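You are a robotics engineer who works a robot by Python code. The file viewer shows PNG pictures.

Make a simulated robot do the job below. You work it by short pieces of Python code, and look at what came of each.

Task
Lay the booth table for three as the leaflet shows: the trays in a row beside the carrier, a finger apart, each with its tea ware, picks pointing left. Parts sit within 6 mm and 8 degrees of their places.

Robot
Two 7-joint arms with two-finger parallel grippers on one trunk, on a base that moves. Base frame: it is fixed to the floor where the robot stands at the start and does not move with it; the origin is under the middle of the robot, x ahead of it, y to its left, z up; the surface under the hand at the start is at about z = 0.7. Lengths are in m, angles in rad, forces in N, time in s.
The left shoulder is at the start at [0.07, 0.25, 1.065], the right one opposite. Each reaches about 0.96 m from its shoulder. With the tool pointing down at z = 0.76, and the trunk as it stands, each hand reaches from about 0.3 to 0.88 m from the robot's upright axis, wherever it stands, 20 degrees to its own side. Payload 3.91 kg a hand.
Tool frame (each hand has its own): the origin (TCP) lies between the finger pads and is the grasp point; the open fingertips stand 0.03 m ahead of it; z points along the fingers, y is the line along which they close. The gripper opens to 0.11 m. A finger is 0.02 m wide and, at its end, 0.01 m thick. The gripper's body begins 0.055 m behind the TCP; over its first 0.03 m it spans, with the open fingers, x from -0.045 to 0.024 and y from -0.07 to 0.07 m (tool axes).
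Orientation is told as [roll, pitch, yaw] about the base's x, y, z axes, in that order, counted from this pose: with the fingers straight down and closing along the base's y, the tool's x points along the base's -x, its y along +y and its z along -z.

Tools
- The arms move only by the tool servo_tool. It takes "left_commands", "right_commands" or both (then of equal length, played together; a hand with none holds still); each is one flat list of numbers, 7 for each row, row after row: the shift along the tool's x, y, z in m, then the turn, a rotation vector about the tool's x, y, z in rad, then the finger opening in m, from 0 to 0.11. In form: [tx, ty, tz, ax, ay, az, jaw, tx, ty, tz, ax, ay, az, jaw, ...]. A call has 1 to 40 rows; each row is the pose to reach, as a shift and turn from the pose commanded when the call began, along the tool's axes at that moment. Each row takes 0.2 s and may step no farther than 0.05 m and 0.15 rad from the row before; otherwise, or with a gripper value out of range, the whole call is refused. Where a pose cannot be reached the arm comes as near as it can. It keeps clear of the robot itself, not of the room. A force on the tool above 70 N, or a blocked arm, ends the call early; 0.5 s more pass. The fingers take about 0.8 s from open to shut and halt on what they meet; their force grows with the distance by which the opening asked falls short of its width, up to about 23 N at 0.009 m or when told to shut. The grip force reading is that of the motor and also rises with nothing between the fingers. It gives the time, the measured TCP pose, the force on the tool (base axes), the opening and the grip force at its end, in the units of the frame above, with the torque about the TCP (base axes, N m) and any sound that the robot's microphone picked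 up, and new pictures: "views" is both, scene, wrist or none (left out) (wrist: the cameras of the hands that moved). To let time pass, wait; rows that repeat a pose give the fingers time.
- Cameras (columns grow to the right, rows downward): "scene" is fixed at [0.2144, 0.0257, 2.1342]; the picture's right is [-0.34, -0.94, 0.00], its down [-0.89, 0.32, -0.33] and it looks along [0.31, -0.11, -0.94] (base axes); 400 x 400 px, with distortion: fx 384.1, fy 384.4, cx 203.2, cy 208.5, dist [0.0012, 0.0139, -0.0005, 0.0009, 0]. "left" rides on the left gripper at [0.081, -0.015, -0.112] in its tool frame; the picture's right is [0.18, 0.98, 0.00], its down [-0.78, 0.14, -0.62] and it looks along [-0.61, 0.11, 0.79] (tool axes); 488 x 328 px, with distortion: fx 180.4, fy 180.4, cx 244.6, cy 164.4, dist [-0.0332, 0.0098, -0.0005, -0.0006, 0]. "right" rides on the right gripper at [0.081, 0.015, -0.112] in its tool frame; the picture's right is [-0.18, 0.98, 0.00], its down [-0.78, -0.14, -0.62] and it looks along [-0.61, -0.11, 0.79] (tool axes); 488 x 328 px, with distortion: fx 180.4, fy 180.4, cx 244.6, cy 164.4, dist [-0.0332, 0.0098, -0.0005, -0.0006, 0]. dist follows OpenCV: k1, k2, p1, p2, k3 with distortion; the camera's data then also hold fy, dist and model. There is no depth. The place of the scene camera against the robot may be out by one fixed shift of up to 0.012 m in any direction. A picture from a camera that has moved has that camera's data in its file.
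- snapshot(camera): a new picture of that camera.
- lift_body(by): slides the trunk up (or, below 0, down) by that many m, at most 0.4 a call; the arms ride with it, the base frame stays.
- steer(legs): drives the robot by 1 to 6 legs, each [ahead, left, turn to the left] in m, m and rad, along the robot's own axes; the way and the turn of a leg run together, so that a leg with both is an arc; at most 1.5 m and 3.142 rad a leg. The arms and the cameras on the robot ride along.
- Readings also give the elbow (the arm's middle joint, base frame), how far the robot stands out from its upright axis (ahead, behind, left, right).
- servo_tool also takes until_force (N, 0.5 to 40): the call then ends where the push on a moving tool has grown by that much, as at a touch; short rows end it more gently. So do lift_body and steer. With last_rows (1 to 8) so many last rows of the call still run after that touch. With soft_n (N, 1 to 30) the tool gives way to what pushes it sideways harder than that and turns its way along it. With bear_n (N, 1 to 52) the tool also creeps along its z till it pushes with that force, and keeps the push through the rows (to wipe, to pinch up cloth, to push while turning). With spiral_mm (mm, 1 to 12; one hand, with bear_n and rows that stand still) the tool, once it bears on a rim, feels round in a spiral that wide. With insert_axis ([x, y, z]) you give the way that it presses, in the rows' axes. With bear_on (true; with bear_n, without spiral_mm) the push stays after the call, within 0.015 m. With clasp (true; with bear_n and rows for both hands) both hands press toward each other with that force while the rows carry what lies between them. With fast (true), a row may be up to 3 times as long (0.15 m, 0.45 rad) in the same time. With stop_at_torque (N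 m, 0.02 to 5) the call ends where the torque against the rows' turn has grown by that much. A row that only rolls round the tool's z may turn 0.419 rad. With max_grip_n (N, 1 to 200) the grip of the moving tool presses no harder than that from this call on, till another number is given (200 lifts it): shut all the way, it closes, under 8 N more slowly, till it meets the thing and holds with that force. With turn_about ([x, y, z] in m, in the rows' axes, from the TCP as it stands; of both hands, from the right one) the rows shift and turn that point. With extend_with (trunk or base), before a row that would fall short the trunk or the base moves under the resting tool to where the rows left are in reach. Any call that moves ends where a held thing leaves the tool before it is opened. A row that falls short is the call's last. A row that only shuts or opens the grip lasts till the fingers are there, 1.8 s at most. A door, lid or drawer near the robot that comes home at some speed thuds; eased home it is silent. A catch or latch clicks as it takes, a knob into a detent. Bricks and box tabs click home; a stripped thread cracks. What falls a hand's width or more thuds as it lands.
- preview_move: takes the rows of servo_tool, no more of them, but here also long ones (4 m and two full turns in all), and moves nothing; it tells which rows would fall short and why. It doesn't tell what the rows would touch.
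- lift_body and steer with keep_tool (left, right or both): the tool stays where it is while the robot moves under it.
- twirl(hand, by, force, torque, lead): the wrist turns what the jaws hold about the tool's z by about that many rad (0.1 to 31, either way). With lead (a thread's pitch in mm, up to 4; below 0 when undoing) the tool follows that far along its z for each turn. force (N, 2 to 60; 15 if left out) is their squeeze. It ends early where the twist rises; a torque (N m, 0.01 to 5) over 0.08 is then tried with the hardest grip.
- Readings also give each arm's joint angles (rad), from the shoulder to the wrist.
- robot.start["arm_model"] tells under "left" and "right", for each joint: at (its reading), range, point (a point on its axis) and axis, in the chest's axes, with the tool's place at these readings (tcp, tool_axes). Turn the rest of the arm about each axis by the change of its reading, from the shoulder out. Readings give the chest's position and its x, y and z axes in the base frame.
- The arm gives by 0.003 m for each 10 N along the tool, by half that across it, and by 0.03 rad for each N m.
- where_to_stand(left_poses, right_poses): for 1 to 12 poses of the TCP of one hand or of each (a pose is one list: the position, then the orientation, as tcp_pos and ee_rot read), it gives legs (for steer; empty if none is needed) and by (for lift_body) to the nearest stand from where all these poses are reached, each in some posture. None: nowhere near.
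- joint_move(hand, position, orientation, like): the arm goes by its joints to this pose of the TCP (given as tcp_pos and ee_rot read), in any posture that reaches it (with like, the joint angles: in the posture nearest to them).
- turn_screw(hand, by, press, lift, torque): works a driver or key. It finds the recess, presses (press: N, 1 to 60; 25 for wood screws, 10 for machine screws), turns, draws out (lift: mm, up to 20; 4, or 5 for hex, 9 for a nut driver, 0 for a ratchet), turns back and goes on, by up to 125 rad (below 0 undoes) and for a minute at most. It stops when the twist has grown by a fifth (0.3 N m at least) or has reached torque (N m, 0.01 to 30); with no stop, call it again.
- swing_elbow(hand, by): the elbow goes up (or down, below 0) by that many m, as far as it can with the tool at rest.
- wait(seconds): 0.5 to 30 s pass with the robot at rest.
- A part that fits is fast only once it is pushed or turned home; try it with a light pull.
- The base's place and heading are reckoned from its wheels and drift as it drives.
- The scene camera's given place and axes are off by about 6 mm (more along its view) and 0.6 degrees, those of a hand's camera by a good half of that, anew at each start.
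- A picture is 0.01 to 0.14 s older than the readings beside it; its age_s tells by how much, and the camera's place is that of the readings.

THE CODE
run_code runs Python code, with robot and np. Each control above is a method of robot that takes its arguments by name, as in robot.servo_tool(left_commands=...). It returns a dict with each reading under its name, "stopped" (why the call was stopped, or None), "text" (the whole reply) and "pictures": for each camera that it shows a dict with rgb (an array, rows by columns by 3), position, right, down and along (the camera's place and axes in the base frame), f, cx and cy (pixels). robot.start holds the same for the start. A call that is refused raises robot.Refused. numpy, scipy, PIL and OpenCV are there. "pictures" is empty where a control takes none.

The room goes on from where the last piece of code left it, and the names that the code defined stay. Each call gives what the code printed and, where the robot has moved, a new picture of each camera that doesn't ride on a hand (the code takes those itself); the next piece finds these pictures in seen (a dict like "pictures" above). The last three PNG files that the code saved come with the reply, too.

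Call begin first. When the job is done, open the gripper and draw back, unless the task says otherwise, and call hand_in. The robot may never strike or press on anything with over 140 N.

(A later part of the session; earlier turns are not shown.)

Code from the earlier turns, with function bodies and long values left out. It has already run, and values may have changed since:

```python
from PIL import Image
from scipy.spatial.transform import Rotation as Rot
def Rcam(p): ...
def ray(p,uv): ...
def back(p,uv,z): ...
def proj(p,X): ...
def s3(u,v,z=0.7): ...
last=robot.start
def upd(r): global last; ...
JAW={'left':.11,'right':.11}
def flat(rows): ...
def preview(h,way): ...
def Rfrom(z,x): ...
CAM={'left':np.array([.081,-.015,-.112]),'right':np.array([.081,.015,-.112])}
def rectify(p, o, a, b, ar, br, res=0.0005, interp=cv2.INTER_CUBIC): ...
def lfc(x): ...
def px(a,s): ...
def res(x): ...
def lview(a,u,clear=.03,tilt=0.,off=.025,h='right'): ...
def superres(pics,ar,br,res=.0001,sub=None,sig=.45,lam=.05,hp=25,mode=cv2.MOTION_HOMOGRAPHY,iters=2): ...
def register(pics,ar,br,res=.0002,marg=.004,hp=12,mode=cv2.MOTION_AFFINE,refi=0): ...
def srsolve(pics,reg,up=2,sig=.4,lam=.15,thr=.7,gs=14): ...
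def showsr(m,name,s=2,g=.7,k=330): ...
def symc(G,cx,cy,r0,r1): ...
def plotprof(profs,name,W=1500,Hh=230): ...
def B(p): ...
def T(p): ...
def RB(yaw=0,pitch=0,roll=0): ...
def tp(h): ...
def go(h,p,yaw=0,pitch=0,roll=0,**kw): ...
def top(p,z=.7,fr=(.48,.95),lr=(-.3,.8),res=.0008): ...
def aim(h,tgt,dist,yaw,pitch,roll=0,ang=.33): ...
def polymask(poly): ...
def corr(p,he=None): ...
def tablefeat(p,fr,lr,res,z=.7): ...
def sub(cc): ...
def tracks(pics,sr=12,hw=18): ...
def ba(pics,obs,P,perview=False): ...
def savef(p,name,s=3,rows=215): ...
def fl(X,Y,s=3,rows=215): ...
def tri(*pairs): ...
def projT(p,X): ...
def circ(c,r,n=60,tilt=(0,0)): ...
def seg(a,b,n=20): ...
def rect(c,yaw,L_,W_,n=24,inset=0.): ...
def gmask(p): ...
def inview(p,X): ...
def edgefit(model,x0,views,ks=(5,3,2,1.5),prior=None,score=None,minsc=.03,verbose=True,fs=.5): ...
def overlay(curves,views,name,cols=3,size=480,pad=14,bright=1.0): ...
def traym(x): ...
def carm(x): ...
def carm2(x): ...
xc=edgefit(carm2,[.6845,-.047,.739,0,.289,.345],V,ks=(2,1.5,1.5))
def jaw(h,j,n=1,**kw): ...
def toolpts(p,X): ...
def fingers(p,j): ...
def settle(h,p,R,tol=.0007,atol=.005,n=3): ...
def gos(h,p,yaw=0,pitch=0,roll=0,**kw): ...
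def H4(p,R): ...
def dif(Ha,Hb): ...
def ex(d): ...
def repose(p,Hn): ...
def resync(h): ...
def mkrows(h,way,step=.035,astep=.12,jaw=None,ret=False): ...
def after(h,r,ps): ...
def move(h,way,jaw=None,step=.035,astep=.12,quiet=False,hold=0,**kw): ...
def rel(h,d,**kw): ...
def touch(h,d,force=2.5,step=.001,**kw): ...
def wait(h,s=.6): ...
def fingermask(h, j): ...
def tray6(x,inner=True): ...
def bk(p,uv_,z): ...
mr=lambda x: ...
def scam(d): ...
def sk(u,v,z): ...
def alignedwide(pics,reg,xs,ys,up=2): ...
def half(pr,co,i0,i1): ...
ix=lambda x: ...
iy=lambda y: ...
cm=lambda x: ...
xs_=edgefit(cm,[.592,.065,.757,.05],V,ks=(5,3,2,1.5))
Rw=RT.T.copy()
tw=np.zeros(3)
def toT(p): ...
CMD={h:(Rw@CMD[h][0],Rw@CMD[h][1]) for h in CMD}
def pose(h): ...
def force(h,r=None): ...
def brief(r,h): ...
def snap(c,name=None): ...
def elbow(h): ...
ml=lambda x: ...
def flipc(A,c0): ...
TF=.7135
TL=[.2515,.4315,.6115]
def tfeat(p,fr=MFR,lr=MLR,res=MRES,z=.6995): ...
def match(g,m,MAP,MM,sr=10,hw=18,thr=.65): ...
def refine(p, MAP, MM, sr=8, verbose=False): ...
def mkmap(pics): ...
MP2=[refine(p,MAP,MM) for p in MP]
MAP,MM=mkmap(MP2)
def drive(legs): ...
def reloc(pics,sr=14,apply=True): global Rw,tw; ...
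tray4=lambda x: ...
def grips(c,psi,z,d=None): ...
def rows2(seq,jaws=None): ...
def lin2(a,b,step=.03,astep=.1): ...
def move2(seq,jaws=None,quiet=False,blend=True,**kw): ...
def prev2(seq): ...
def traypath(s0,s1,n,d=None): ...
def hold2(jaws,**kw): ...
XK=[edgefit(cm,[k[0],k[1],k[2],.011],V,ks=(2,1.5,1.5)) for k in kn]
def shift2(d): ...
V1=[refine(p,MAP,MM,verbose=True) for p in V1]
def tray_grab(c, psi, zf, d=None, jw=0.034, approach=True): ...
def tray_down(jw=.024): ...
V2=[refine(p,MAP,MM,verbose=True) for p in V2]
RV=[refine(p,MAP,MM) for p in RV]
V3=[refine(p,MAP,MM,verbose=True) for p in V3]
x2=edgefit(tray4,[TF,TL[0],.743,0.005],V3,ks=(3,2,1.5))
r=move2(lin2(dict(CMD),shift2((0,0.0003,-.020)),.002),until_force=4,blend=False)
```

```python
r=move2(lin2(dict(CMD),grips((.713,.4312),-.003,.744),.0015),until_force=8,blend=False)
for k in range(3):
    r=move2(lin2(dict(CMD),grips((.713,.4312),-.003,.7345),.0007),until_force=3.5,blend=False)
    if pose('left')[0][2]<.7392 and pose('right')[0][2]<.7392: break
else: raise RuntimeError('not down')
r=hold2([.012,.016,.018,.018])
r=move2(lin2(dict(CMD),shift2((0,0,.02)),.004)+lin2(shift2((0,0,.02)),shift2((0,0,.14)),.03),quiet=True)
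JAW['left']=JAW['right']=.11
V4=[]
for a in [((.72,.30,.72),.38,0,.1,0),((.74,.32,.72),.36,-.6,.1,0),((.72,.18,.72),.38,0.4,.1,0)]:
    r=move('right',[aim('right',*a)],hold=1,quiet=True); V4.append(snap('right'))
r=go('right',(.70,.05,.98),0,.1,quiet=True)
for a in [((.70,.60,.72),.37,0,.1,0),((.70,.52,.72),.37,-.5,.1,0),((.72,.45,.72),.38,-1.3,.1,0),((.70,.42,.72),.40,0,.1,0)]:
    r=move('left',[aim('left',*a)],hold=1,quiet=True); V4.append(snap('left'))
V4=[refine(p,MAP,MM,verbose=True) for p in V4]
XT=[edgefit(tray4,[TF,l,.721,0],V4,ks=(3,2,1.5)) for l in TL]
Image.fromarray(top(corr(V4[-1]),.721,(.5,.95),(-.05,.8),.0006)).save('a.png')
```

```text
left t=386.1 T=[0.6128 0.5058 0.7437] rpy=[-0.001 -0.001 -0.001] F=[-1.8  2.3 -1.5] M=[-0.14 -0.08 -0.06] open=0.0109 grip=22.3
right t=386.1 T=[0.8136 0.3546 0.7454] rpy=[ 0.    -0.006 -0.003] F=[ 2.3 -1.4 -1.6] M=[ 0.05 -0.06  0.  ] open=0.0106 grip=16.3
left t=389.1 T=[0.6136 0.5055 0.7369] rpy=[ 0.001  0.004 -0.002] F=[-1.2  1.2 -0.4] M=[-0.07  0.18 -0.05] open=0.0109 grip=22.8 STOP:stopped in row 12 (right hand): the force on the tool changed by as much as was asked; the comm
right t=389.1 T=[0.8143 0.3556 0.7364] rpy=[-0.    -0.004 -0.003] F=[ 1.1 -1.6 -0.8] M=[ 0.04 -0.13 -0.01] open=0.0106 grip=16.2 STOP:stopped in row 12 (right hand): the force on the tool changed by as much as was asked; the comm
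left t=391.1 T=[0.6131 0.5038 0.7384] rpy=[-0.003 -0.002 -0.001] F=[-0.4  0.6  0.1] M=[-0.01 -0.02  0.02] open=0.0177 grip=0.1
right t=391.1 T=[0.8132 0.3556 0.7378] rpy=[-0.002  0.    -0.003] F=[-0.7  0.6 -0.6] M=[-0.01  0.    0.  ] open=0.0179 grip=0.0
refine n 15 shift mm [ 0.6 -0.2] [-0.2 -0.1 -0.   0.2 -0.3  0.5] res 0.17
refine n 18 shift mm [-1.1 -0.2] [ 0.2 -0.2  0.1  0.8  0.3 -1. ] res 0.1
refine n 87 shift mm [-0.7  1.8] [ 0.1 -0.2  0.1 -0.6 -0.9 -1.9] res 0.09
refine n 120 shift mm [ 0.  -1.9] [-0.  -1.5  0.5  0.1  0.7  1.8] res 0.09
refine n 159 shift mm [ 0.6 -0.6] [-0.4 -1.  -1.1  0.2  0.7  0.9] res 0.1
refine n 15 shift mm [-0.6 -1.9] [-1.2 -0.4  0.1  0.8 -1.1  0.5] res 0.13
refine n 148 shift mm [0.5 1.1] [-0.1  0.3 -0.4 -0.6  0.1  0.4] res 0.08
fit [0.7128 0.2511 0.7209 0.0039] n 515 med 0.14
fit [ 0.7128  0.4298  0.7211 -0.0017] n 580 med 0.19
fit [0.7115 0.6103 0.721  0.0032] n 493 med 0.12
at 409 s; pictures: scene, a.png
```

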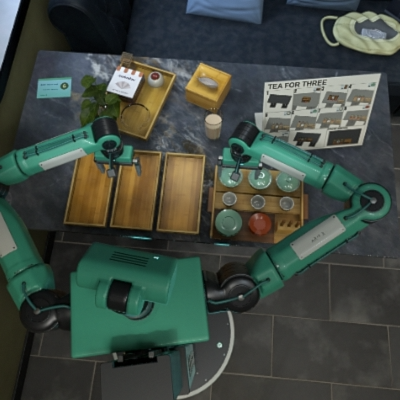

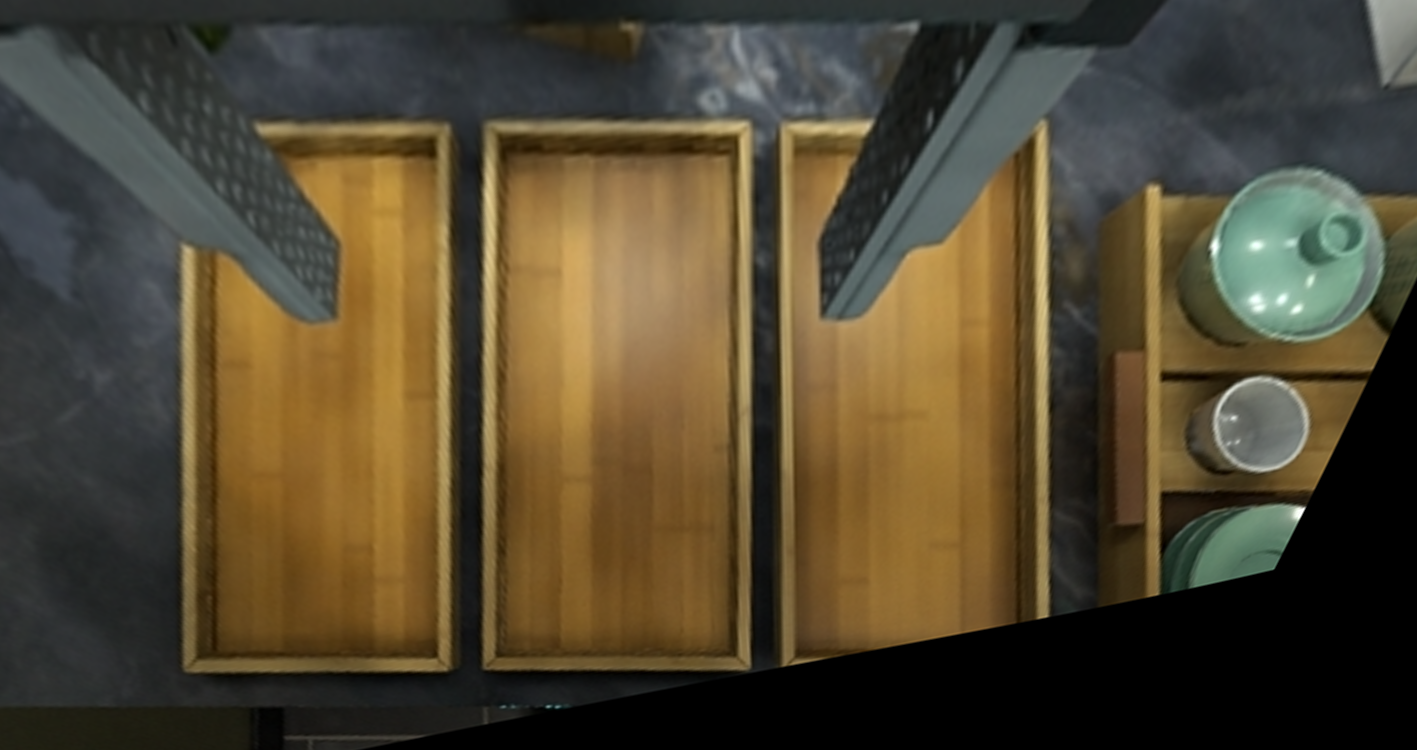

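```python
MP3=MP2+V1+V2+V3+V4+RV
r=go('left',(.66,.52,1.0),0.2,.1,quiet=True)
r=go('right',(.70,.05,1.0),0.2,.1,quiet=True)
r=drive([[0,0,-.211],[-.005,-.17,0]])
def reloc2(pics):
    # trays and carrier as landmarks: one planar motion of all pictures
    global Rw,tw
    c=np.array([.7,.3,0])
    def model(x):
        D=Rot.from_euler('z',x[2]).as_matrix(); cs=sum([tray4(t) for t in XT],[])
        return [(k-c-np.r_[x[:2],0])@D+c for k in cs]
    x=edgefit(model,[0,0,0],pics,ks=(5,3,2,1.5))
    D=Rot.from_euler('z',x[2]).as_matrix(); t=c-D@c+np.r_[x[:2],0]
    Rw=D@Rw; tw=D@tw+t
    for h in CMD: CMD[h]=(D@CMD[h][0]+t,D@CMD[h][1])
    return [repose(p,H4(t,D)@H4(p['tcp'],p['Rt'])) for p in pics]
RV=[]
for a in [((.72,.58,.72),.37,0,.1,0),((.72,.50,.72),.36,-.5,.1,0),((.72,.40,.72),.38,0,.1,0),((.72,.28,.72),.36,-.6,.1,0),((.70,.22,.72),.36,-1.2,.1,0)]:
    r=move('left',[aim('left',*a)],hold=1,quiet=True); RV.append(snap('left'))
r=go('left',(.66,.52,1.0),0.,.1,quiet=True)
for a in [((.72,.10,.72),.38,0,.1,0),((.72,.2,.72),.36,.6,.1,0),((.72,.26,.72),.36,0,.1,0)]:
    r=move('right',[aim('right',*a)],hold=1,quiet=True); RV.append(snap('right'))
r=go('right',(.62,-.3,1.0),0.,.1,quiet=True)
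reloc(RV,apply=False)
RV=reloc2(RV)
xc2=edgefit(carm2,xc,RV,ks=(2,1.5,1.5),prior=lambda x:(x-xc)*np.r_[0,0,1,0,1,1]*1e4)
```

```text
left t=414.5 T=[0.6959 0.2476 1.0003] rpy=[-0.003  0.101 -0.016] F=[ 0.3 -0.5 -0.1] M=[ 0.02  0.01 -0.01] open=0.1098 grip=0.1
right t=414.5 T=[ 0.6349 -0.2232  0.9991] rpy=[ 0.004  0.101 -0.01 ] F=[0.  0.1 1. ] M=[-0.01 -0.    0.  ] open=0.1099 grip=0.0
base [0.1834 0.1026 0.    ] -0.008000000000000007 [0.582, 0.29, 0.561, 0.687] [-0.536, 0.404]
left 118 [-0.1 -0.8] | left 127 [-0.  -1.5] | left 147 [0.  0.3] | left 22 [ 0.6 -0.2] | left 27 [ 0.8 -0.4] | right 6 [0.7 0.6] | right 80 [ 0.5 -1.1] | right 7 [-2.9 -0.3] | 
drift [ 0.0003 -0.0006  0.0005] res 0.3960701078697363
fit [-0.0002  0.0002 -0.0012] n 1597 med 0.25
fit [ 0.6842 -0.049   0.7382  0.0016  0.289   0.348 ] n 347 med 0.25
at 439 s; pictures: scene
```

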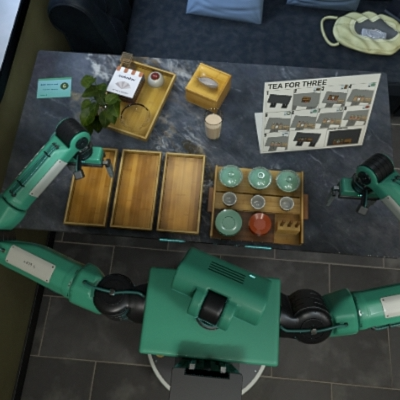

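```python
for a in [((.595,.05,.745),.24,-1.0,-.75,0),((.595,.05,.745),.22,-1.2,-.95,0),((.595,.03,.745),.24,-.9,-.95,0)]:
    p,R=aim('left',*a,ang=.2); print(p,p+R@CAM['left'],p+R[:,2]*.03,preview('left',[(p+[0,0,.08],R),(p,R)]))
```

```text
[0.5754 0.1083 0.8579] [0.4895 0.2143 0.8846] [0.5865 0.0911 0.8359] every row is in reach
[0.5863 0.1138 0.8356] [0.5222 0.2372 0.8349] [0.5951 0.091  0.8182] every row is in reach
[0.5565 0.1027 0.8438] [0.4588 0.2016 0.843 ] [0.5717 0.0835 0.8263] left hand would fall short: row 3, 4, 5, 6 (row 3: joint 4 at its end (1 is at the shoulder); short by 0.019 m and 0.052 rad; another posture of the arm reaches the last pose; with extend_with the robot looks for a place from which the rows are in reach)
at 439 s; pictures: scene
```

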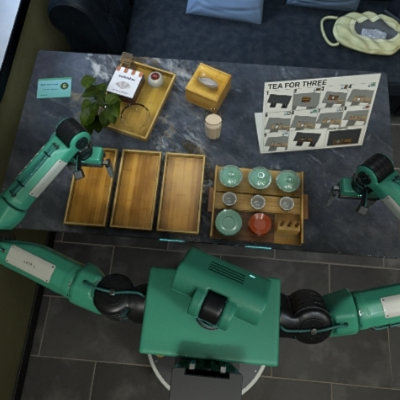

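```python
SV=[]
for a in [((.595,.06,.75),.22,-.87,.0,0),((.595,.05,.745),.24,-1.0,-.75,0),((.595,.05,.745),.22,-1.2,-.95,0)]:
    p,R=aim('left',*a,ang=.2)
    r=move('left',[(p+[0,0,.03],R),(p,R)],hold=1); SV.append(snap('left'))
r=rel('left',(0,0,.06))
xs_=edgefit(cm,xs_,SV+RV[3:],ks=(3,2,1.5))
overlay([circ(xs_[:3],xs_[3],24),circ(xs_[:3]-[0,0,.01],xs_[3],24),circ(xs_[:3]-[0,0,.02],xs_[3],24)],SV[1:],'a.png',cols=2,size=780)
savef(SV[2],'b.png')
```

```text
left t=443.1 T=[0.6296 0.0419 0.8529] rpy=[ 0.006  0.    -0.874] F=[ 0.9  0.1 -0.3] M=[-0.02  0.02 -0.03] open=0.1098 grip=0.0
left t=445.3 T=[0.5769 0.1091 0.8575] rpy=[ 0.001 -0.751 -1.003] F=[-0.1  0.4 -0.2] M=[-0.03 -0.03 -0.03] open=0.1098 grip=0.1
left t=446.7 T=[0.5857 0.1139 0.8351] rpy=[-0.001 -0.944 -1.199] F=[0.2 0.3 0. ] M=[ 0.06 -0.01 -0.01] open=0.1098 grip=0.1
left t=447.6 T=[0.5863 0.1152 0.8954] rpy=[-0.002 -0.944 -1.198] F=[-0.3  0.3 -0.4] M=[-0.    0.01  0.  ] open=0.1098 grip=0.1
fit [0.595  0.0592 0.75   0.0501] n 369 med 0.36
at 448 s; pictures: scene, a.png, b.png
```

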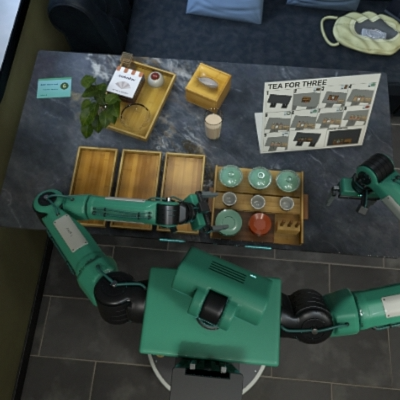

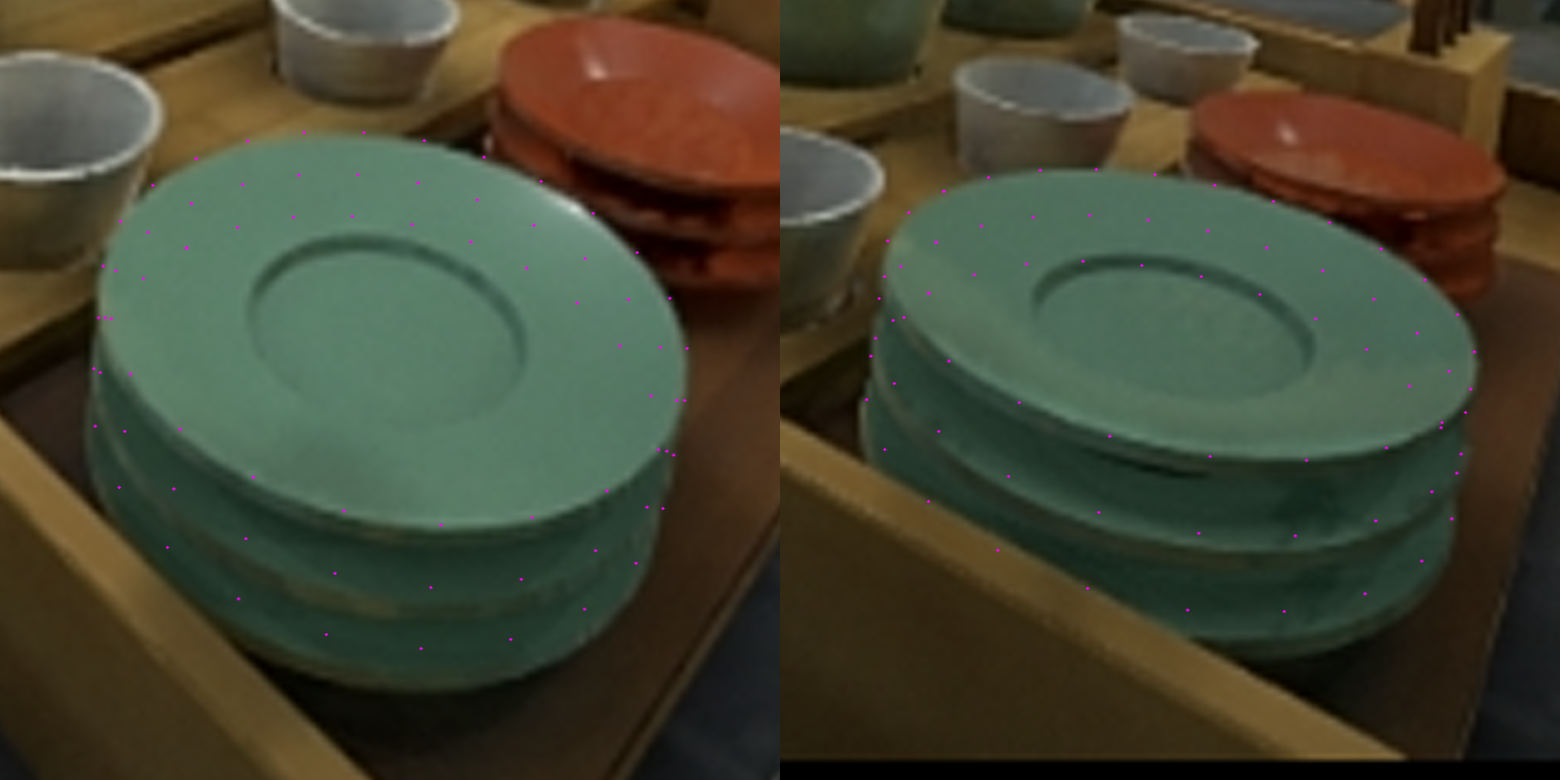

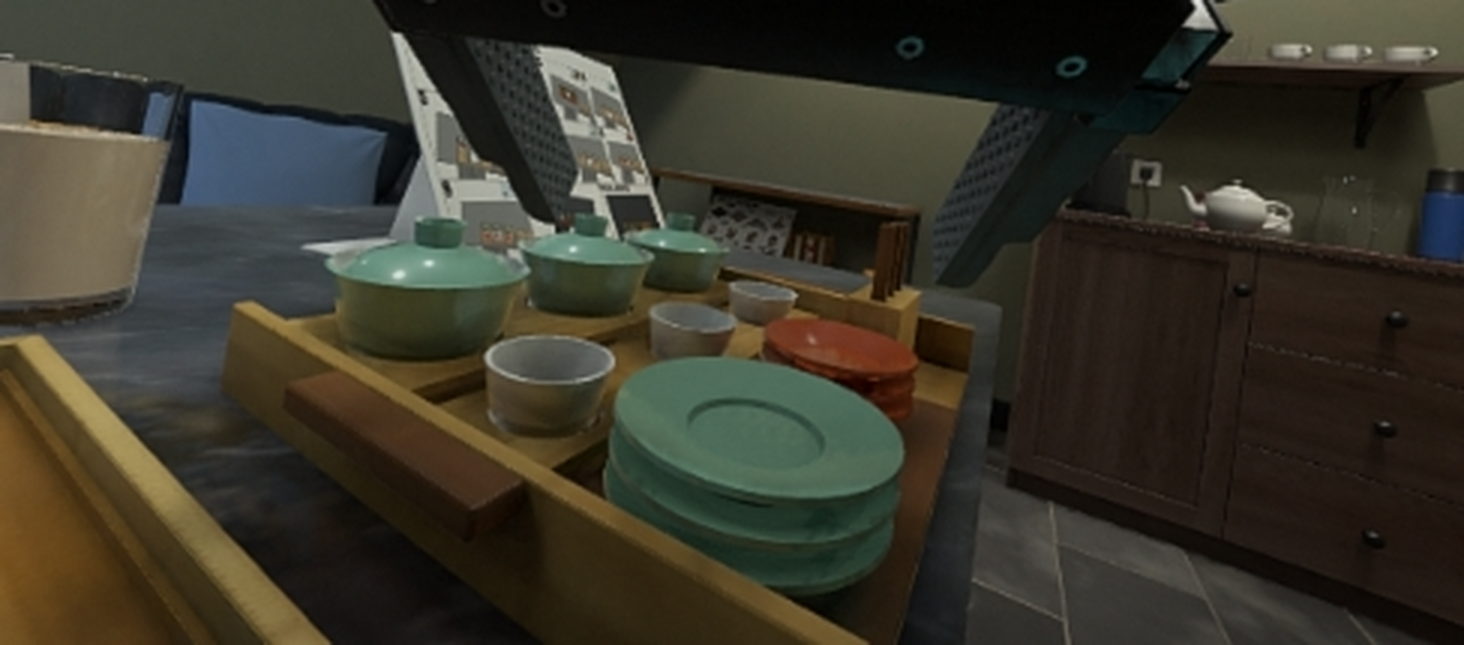

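```python
IDEAL=[np.array([.713,l]) for l in(.2514,.4313,.6112)]
OFF=dict(saucer=.0875,cup=-.0003,pick=-.0428,dish=-.100)
def place_xy(i,kind):
    t=XT[i]; rel_=t[:2]+OFF[kind]*np.array([np.cos(t[3]),np.sin(t[3])]); ab=IDEAL[i]+[OFF[kind],0]
    return .65*rel_+.35*ab
def ok(r): assert not r['stopped'] and 'out of reach' not in r['text'],r['text'][-300:]
PS=-.785
r=go('left',(xs_[0],xs_[1],.86),PS,jaw=.11); ok(r)
r=go('left',(xs_[0],xs_[1],.795),PS,step=.02); ok(r)
p=snap('left'); xq=edgefit(cm,xs_,[p],ks=(3,2,1.5),prior=lambda x:np.r_[(x[3]-.0501)*1e5])
overlay(cm(xq)+fingers(p,.11),[p],'a.png',cols=1,size=900)
```

```text
left t=449.8 T=[0.595  0.0594 0.8588] rpy=[ 0.004  0.004 -0.786] F=[ 0.  -0.8 -0.8] M=[-0.   -0.01  0.  ] open=0.1098 grip=0.0
left t=451.1 T=[0.5955 0.0595 0.7943] rpy=[ 0.003 -0.001 -0.785] F=[ 0.4 -0.4 -0.6] M=[-0.05  0.02 -0.02] open=0.1098 grip=0.2
fit [0.5949 0.06   0.7496 0.0501] n 61 med 0.22
at 451 s; pictures: scene, a.png
```

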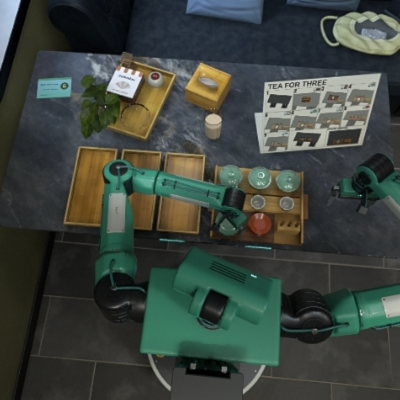

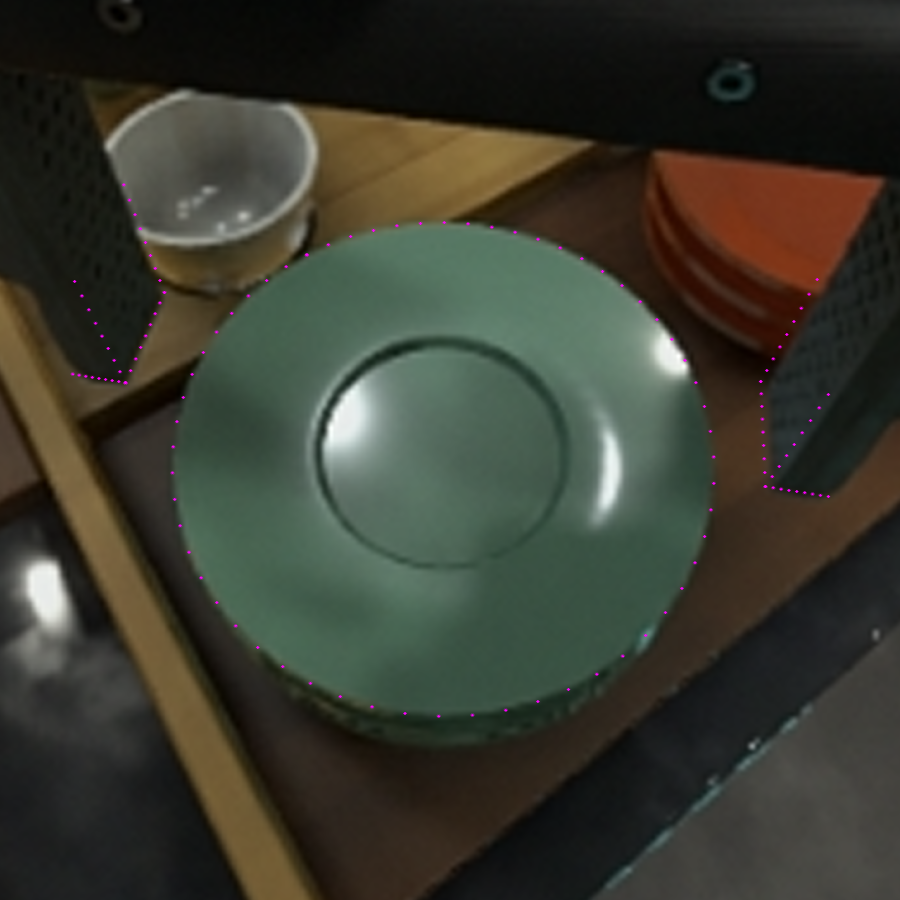

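```python
def close(h,seq,n=10):
    r=upd(robot.servo_tool(**{h+'_commands':flat([[0,0,0,0,0,0,j] for j in seq])},max_grip_n=n)); JAW[h]=seq[-1]; brief(r,h); return r
def held(h,rad,dz,name=None,tilt=False,ks=(4,3,2,1.5),score=None):
    p=snap(h); c=p['tcp']+p['Rt']@np.array([0,0,dz]); x0=np.r_[c,0,0]
    m=lambda x:[circ(x[:3],rad,80,x[3:5])]
    x=edgefit(m,x0,[p],ks=ks,prior=lambda x:(x-x0)/np.r_[.004,.004,.002,(.05 if tilt else .001),(.05 if tilt else .001)]*.3,verbose=False,score=score)
    off=x[:3]-p['tcp']; print('held offset (T axes)',off,'tool',p['Rt'].T@off,'tilt',x[3:])
    if name: overlay(m(x),[p],name,cols=1,size=600,pad=25)
    return p['Rt'].T@off
r=go('left',(.595,.0596,.7718),PS,step=.0015,until_force=2.5); ok(r)
r=close('left',[.107,.104,.101,.098,.094,.088,.088,.088],10)
r=rel('left',(0,0,.012),step=.002); r=rel('left',(0,0,.04),step=.01); r=wait('left')
off=held('left',.0501,.022,'a.png',tilt=True); savef(snap('left'),'b.png',2.5)
```

```text
left t=454.6 T=[0.5951 0.0582 0.7698] rpy=[ 0.003 -0.001 -0.785] F=[ 0.9  0.2 -0.2] M=[-0.03 -0.   -0.02] open=0.1098 grip=0.0
left t=456.4 T=[0.5968 0.0596 0.7718] rpy=[-0.001  0.001 -0.786] F=[-0.8 -0.6  0.1] M=[-0.    0.01 -0.02] open=0.0959 grip=9.1
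left t=457.9 T=[0.5947 0.0588 0.7825] rpy=[-0.001 -0.001 -0.786] F=[-0.4  0.8 -0.7] M=[-0.01  0.   -0.03] open=0.0959 grip=9.2
left t=459.2 T=[0.5932 0.0586 0.8234] rpy=[-0.002  0.    -0.789] F=[ 0.1 -1.1 -0.1] M=[ 0.    0.01 -0.01] open=0.0959 grip=8.8
left t=459.8 T=[0.593  0.0587 0.8235] rpy=[ 0.     0.    -0.785] F=[-0.7  0.7  0.1] M=[-0.02 -0.02  0.  ] open=0.0959 grip=8.6
held offset (T axes) [ 0.0014  0.0004 -0.023 ] tool [-0.0007  0.0013  0.023 ] tilt [-0.0139 -0.0011]
at 460 s; pictures: scene, a.png, b.png
```

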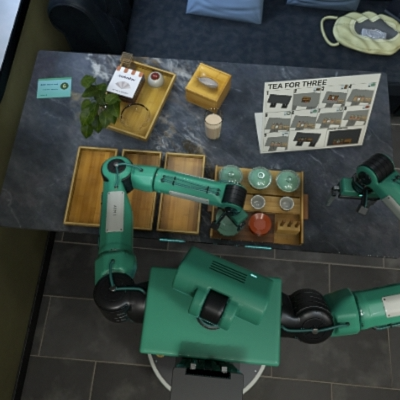

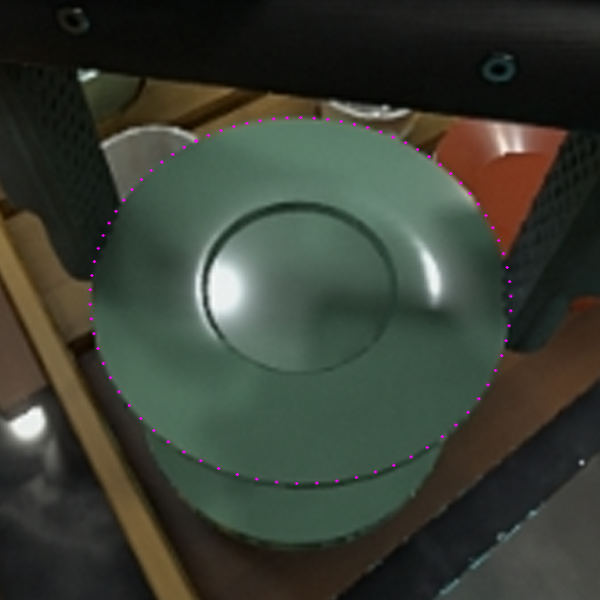

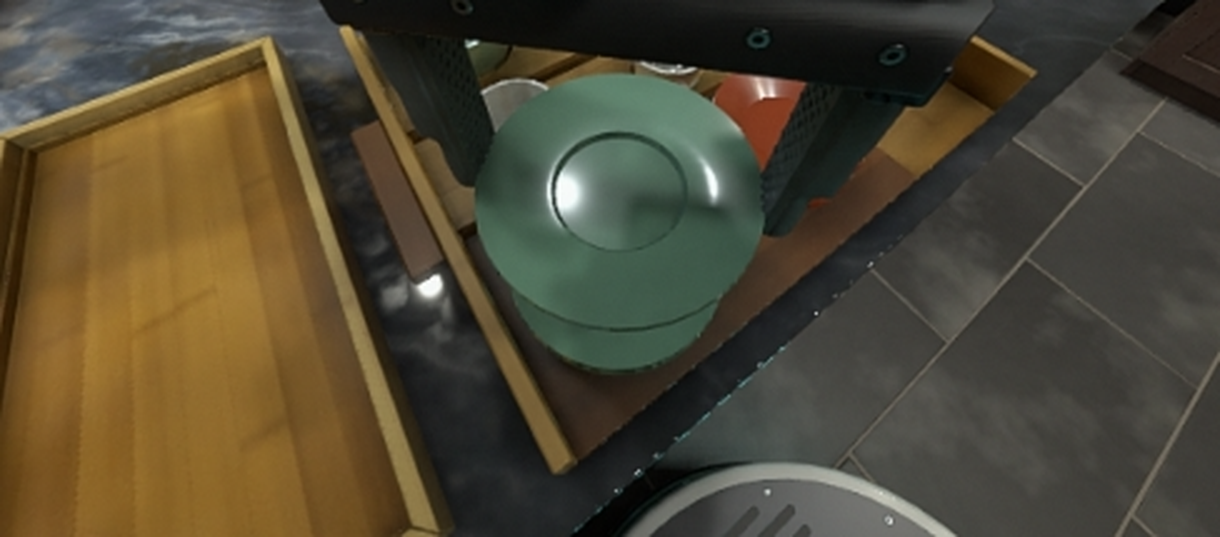

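```python
def carry(h,xy,psi,offt,z,step=.025):
    R=RB(psi); p=np.r_[xy,z]-np.r_[(R@offt)[:2],0]
    r=move(h,[(p,R)],step=step,astep=.08,quiet=True); ok(r); return p,R
def setdown(h,p,R,z0,z1,force=2.0):
    r=move(h,[(np.r_[p[:2],z0],R)],step=.012,quiet=True); ok(r)
    r=move(h,[(np.r_[p[:2],z1],R)],step=.0007,until_force=force,quiet=True)
    return r
o=np.array([off[0],.0005,off[2]])
p,R=carry('left',place_xy(2,'saucer'),-.4,o,.824); print(p)
held('left',.0501,.022,tilt=True)
r=setdown('left',p,R,.756,.736); savef(snap('left'),'a.png',2.5)
```

```text
[0.7987 0.6106 0.824 ]
held offset (T axes) [-0.      0.0011 -0.0218] tool [0.0004 0.001  0.0218] tilt [0.0068 0.0107]
left t=470.5 T=[0.7988 0.6101 0.7473] rpy=[ 0.     0.003 -0.4  ] F=[-0.3 -0.3  0.2] M=[-0.01 -0.03  0.02] open=0.0959 grip=8.9 STOP:stopped in row 13 (left hand): the force on the tool changed by as much as was asked; the comma
at 470 s; pictures: scene, a.png
```

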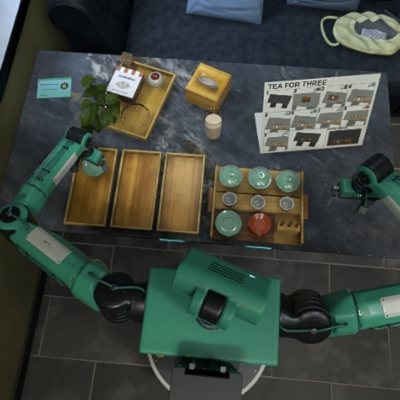

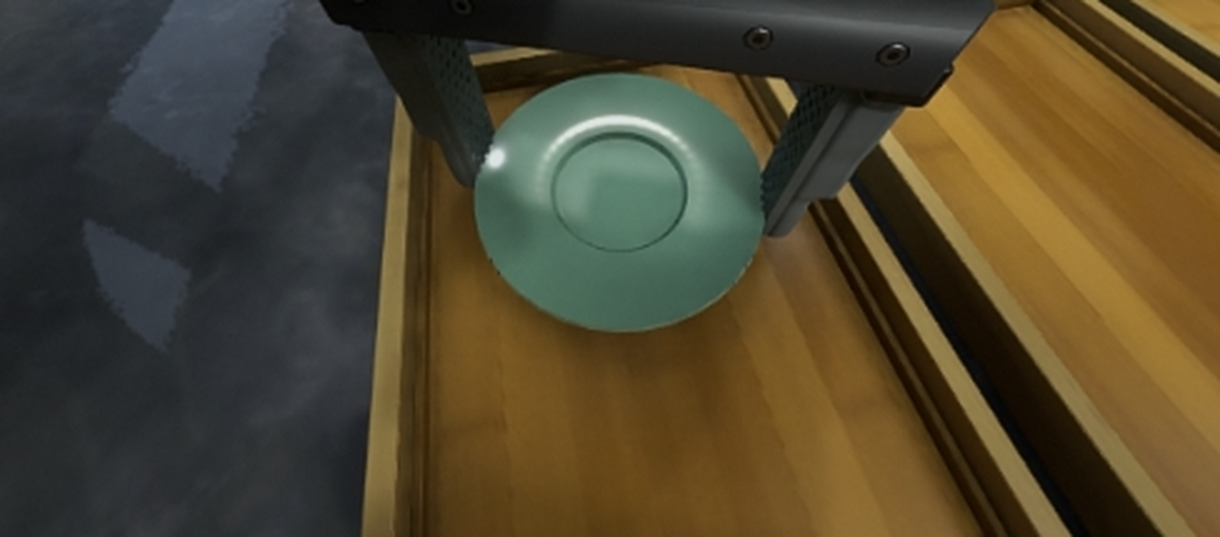

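```python
def confirm(h,d=.0012):
    r=rel(h,(0,0,-d),step=.0006,quiet=True); r=upd(robot.wait(seconds=.5)); fz=force(h)[2]; print('confirm Fz',fz,'z',pose(h)[0][2]); return fz
def release(h,j,up=.08,j0=None):
    j0=last[h+'_opening']
    r=upd(robot.servo_tool(**{h+'_commands':flat([[0,0,0,0,0,0,min(.11,v)] for v in list(np.linspace(j0,j,4))+[j]])})); JAW[h]=j
    p0,R=CMD[h]; r=move(h,[(p0+[0,0,.004],R),(p0+[0,0,.01],R),(p0+[0,0,.02],R),(p0+[0,0,up],R)],step=.02,quiet=True); ok(r)
fz=confirm('left')
```

```text
confirm Fz 2.7999999999999994 z 0.7471999999999999
at 472 s; pictures: scene
```

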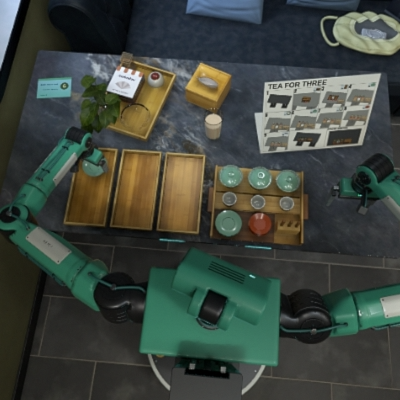

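```python
r=rel('left',(0,0,.0008),quiet=True)
release('left',.107,.10)
def meas(pics,xy,z,rad,fixz=False,ks=(4,3,2,1.5),score=None):
    x0=np.r_[xy,z,rad]
    return edgefit(cm,x0,pics,ks=ks,prior=lambda x:np.r_[(x[3]-rad)*1e5,(x[2]-z)*(1e5 if fixz else 100)],score=score)
p=snap('left'); x=meas([p],place_xy(2,'saucer'),.7255,.0501); print('err mm',(x[:2]-place_xy(2,'saucer'))*1000)
r=go('left',(xs_[0],xs_[1],.85),PS,jaw=.11,quiet=True); ok(r)
r=go('left',(xs_[0],xs_[1],.785),PS,step=.02); ok(r)
p=snap('left'); xq=meas([p],xs_[:2],.7378,.0501)
overlay(cm(xq)+fingers(p,.11),[p],'a.png',cols=1,size=600)
```

```text
fit [0.7997 0.6102 0.7254 0.0501] n 62 med 0.1
err mm [ 0.1422 -0.5645]
left t=482.0 T=[0.5965 0.0598 0.7866] rpy=[-0.003 -0.003 -0.782] F=[-0.3 -0.3  0.1] M=[-0.   -0.01  0.04] open=0.1099 grip=0.0
fit [0.5938 0.0604 0.7368 0.0501] n 62 med 0.12
at 482 s; pictures: scene, a.png
```

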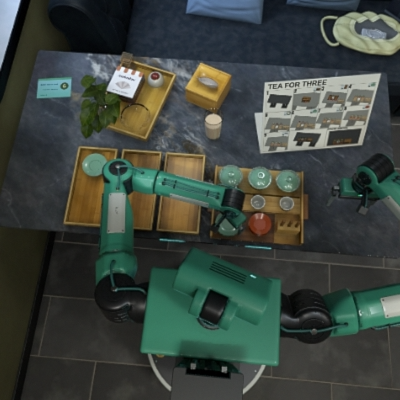

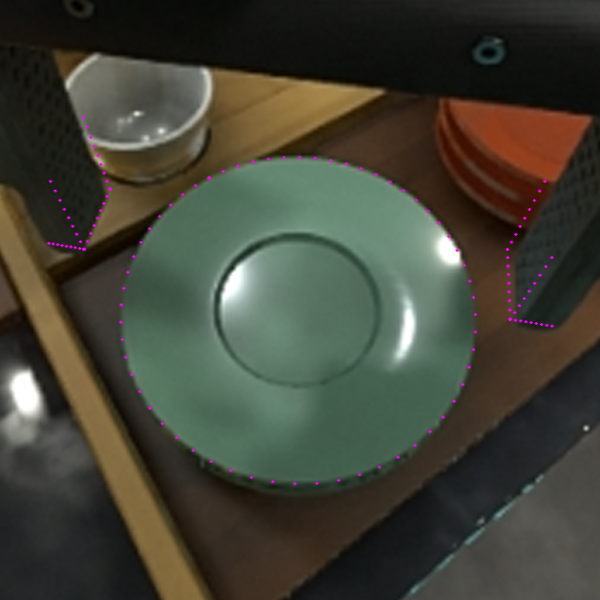

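```python
def putdown(h,p,R,zexp,force_=2.2):
    r=setdown(h,p,R,zexp+.007,zexp-.005,force_)
    for k in range(4):
        fz=confirm(h)
        if fz>1.0: break
        r=move(h,[(np.r_[p[:2],zexp-.005],R)],step=.0007,until_force=force_,quiet=True)
    else: raise RuntimeError('no contact')
    assert abs(pose(h)[0][2]-zexp)<.004,pose(h)[0][2]
    rel(h,(0,0,.0008),quiet=True)
def saucer(i,xy,zr):
    r=go('left',(xy[0],xy[1],zr+.0225),PS,step=.0015,until_force=3); ok(r)
    r=close('left',[.107,.104,.101,.098,.094,.088,.088,.088],10); assert .093<r['left_opening']<.1
    r=rel('left',(0,0,.012),step=.002,quiet=True); r=move('left',[(np.r_[CMD['left'][0][:2],.824],None)],step=.012,quiet=True)
    off=held('left',.0501,.022,tilt=True); o=np.array([off[0],.0005,off[2]])
    p,R=carry('left',place_xy(i,'saucer'),-.4,o,.824)
    putdown('left',p,R,.7253+off[2]); release('left',.107,.10)
    p=snap('left'); x=meas([p],place_xy(i,'saucer'),.7255,.0501); print('err mm',(x[:2]-place_xy(i,'saucer'))*1000)
saucer(1,(.594,.0598),.737)
r=go('left',(xs_[0],xs_[1],.85),PS,jaw=.11,quiet=True); ok(r)
r=go('left',(xs_[0],xs_[1],.778),PS,step=.02); ok(r)
p=snap('left'); xq=meas([p],xs_[:2],.725,.0501)
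overlay(cm(xq)+fingers(p,.11)+[seg((.652,0,.722),(.652,.117,.722)),seg((.55,.117,.7395),(.66,.117,.7395))],[p],'a.png',cols=1,size=700)
```

```text
left t=486.1 T=[0.595  0.0596 0.7606] rpy=[-0.004 -0.002 -0.784] F=[ 0.   0.4 -0.9] M=[-0.01  0.03  0.01] open=0.1099 grip=0.0
left t=488.0 T=[0.5947 0.0588 0.7614] rpy=[ 0.003 -0.001 -0.781] F=[ 0.5 -0.2  1. ] M=[ 0.05 -0.01  0.02] open=0.0958 grip=8.5
held offset (T axes) [-0.0014  0.002  -0.0232] tool [0.0025 0.0004 0.0232] tilt [-0.0027  0.0047]
left t=500.0 T=[0.8029 0.4289 0.7481] rpy=[-0.001  0.006 -0.403] F=[ 0.3 -0.2 -0.7] M=[-0.01 -0.03 -0.02] open=0.0958 grip=8.2 STOP:stopped in row 11 (left hand): the force on the tool changed by as much as was asked; the comma
confirm Fz 2.9999999999999996 z 0.7480999999999999
fit [0.8008 0.4313 0.7238 0.0501] n 62 med 0.1
err mm [0.452  1.1295]
left t=509.8 T=[0.596  0.0578 0.779 ] rpy=[-0.005 -0.002 -0.783] F=[-0.2  0.1  0. ] M=[ 0.02 -0.01  0.  ] open=0.1101 grip=0.1
fit [0.5958 0.0596 0.7242 0.0501] n 62 med 0.11
at 510 s; pictures: scene, a.png
```

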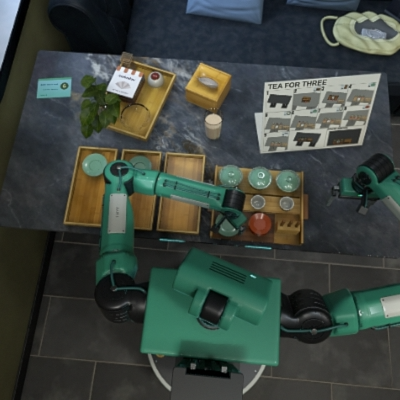

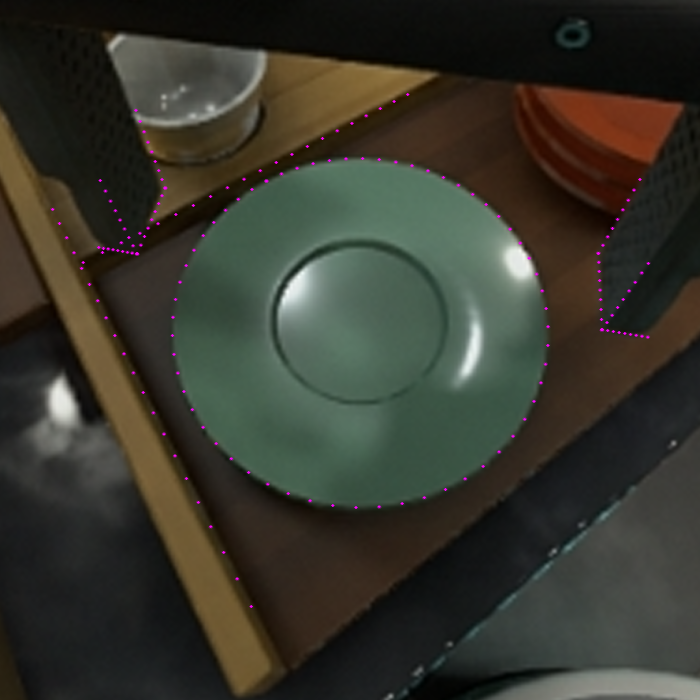

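```python
JAW['left']=.107
r=go('left',(.5955,.0592,.775),PS,quiet=True,hold=1)
saucer(0,(.5955,.0592),.7248)
r=go('left',(.70,.12,.90),-.4,.0,jaw=.11)
savef(snap('left'),'a.png')
```

```text
left t=514.5 T=[0.5965 0.06   0.7484] rpy=[-0.005  0.    -0.783] F=[-0.7 -0.6 -0.1] M=[ 0.01  0.05 -0.01] open=0.1071 grip=0.0
left t=516.4 T=[0.5968 0.0591 0.7493] rpy=[ 0.     0.    -0.782] F=[0.8 0.2 2. ] M=[0.01 0.04 0.  ] open=0.0959 grip=8.8
held offset (T axes) [ 0.0001  0.001  -0.023 ] tool [0.0006 0.0007 0.023 ] tilt [ 0.0059 -0.0042]
left t=527.5 T=[0.8015 0.2516 0.7486] rpy=[-0.002  0.003 -0.401] F=[ 0.6 -0.9  0.6] M=[-0.01  0.    0.02] open=0.0959 grip=8.6 STOP:stopped in row 12 (left hand): the force on the tool changed by as much as was asked; the comma
confirm Fz 1.3999999999999997 z 0.7484999999999999
fit [0.8008 0.2517 0.7255 0.0501] n 62 med 0.12
err mm [0.4731 0.2509]
left t=533.8 T=[0.6999 0.1209 0.8997] rpy=[-0.001  0.001 -0.401] F=[ 0.3 -0.1  0.2] M=[0.   0.02 0.04] open=0.1073 grip=0.1
at 534 s; pictures: scene, a.png
```

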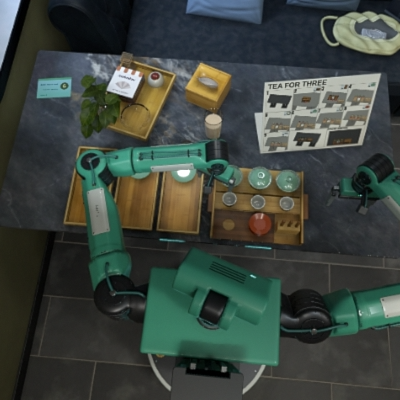

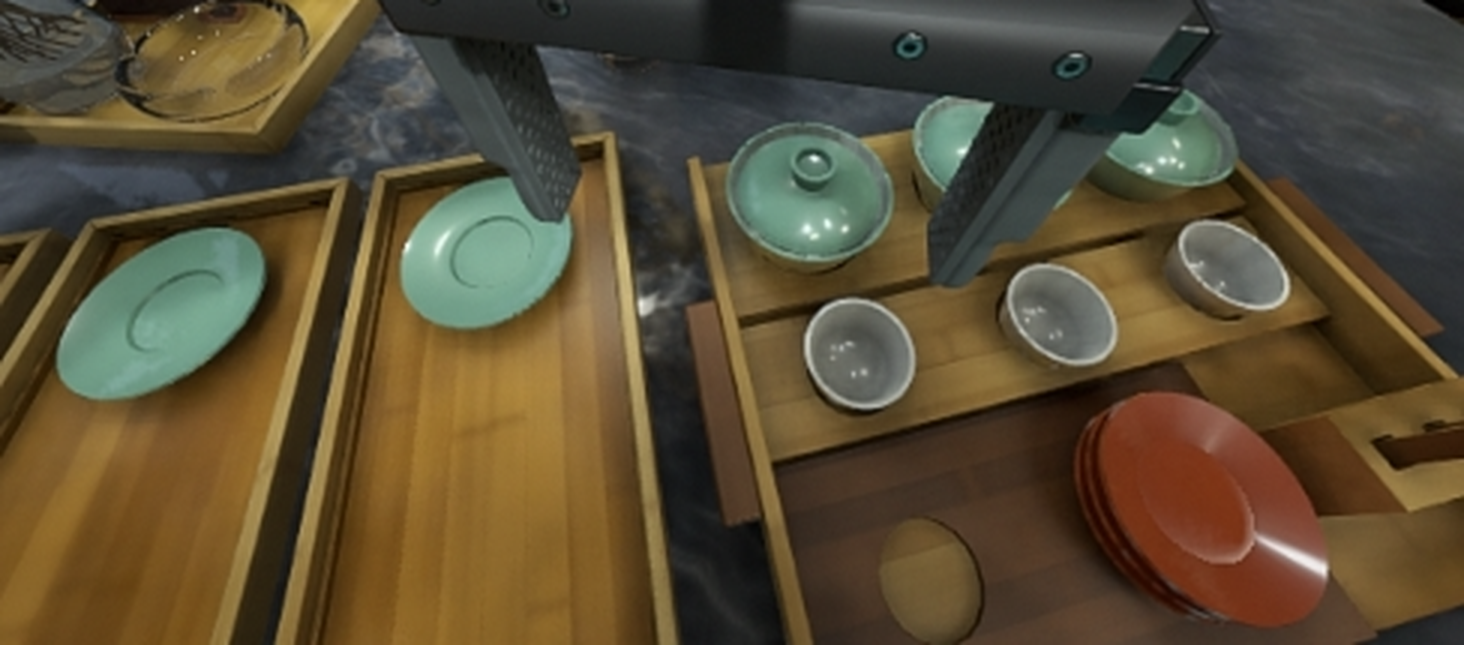

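```python
BV=[]
for a in [((.775,.06,.775),.22,-.3,.0,0),((.775,.0,.775),.24,-1.2,-.4,0),((.778,-.05,.775),.22,-.6,.0,0)]:
    r=move('left',[aim('left',*a,ang=.3)],hold=1); BV.append(snap('left'))
r=go('left',(.68,.40,.95),0,0,quiet=True)
for a in [((.775,-.156,.775),.22,0,.0,0),((.778,-.08,.775),.22,0,-.4,0),((.778,-.10,.775),.24,1.0,-.2,0)]:
    r=move('right',[aim('right',*a,ang=.3)],hold=1); BV.append(snap('right'))
XK=[edgefit(cm,[k[0],k[1],.785,.0103],BV,ks=(3,2,1.5)) for k in XK]
XB=[edgefit(cm,[k[0],k[1],.763,.045],BV,ks=(3,2,1.5)) for k in XK]
overlay(sum([[circ(x[:3],x[3],30)] for x in XB+XK],[]),BV,'a.png',size=540,pad=5)
```

```text
left t=535.2 T=[0.7952 0.0704 0.8736] rpy=[-0.002  0.006 -0.302] F=[-0.5 -0.3 -0.6] M=[-0.03  0.01 -0.03] open=0.1073 grip=0.2
left t=537.4 T=[0.7759 0.0397 0.8884] rpy=[ 0.001 -0.398 -1.205] F=[ 0.2 -0.4  0. ] M=[-0.   -0.02  0.  ] open=0.1073 grip=0.1
left t=539.1 T=[ 0.7994 -0.0462  0.874 ] rpy=[ 0.     0.001 -0.6  ] F=[-0.4 -0.8  0. ] M=[ 0.   -0.01 -0.03] open=0.1073 grip=0.1
right t=545.1 T=[ 0.7913 -0.17    0.8745] rpy=[ 0.003  0.005 -0.003] F=[0.5 0.2 1. ] M=[-0.03  0.03 -0.01] open=0.1099 grip=0.0
right t=546.5 T=[ 0.7542 -0.0952  0.8721] rpy=[ 0.    -0.403 -0.001] F=[0.3 0.3 0.9] M=[-0.02 -0.02  0.01] open=0.1099 grip=0.0
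right t=548.7 T=[ 0.7832 -0.119   0.8918] rpy=[ 0.003 -0.197  1.002] F=[-0.8 -0.2 -0.1] M=[-0.02 -0.02 -0.01] open=0.1099 grip=0.1
fit [0.777  0.0649 0.7847 0.0104] n 292 med 0.53
fit [ 0.7788 -0.0483  0.7837  0.0105] n 333 med 0.38
fit [ 0.7745 -0.1561  0.7839  0.0105] n 293 med 0.37
fit [0.7779 0.0651 0.7638 0.0463] n 262 med 0.42
fit [ 0.7783 -0.0483  0.7637  0.0462] n 329 med 0.41
fit [ 0.7752 -0.1563  0.7632  0.0461] n 307 med 0.41
at 549 s; pictures: scene, a.png
```

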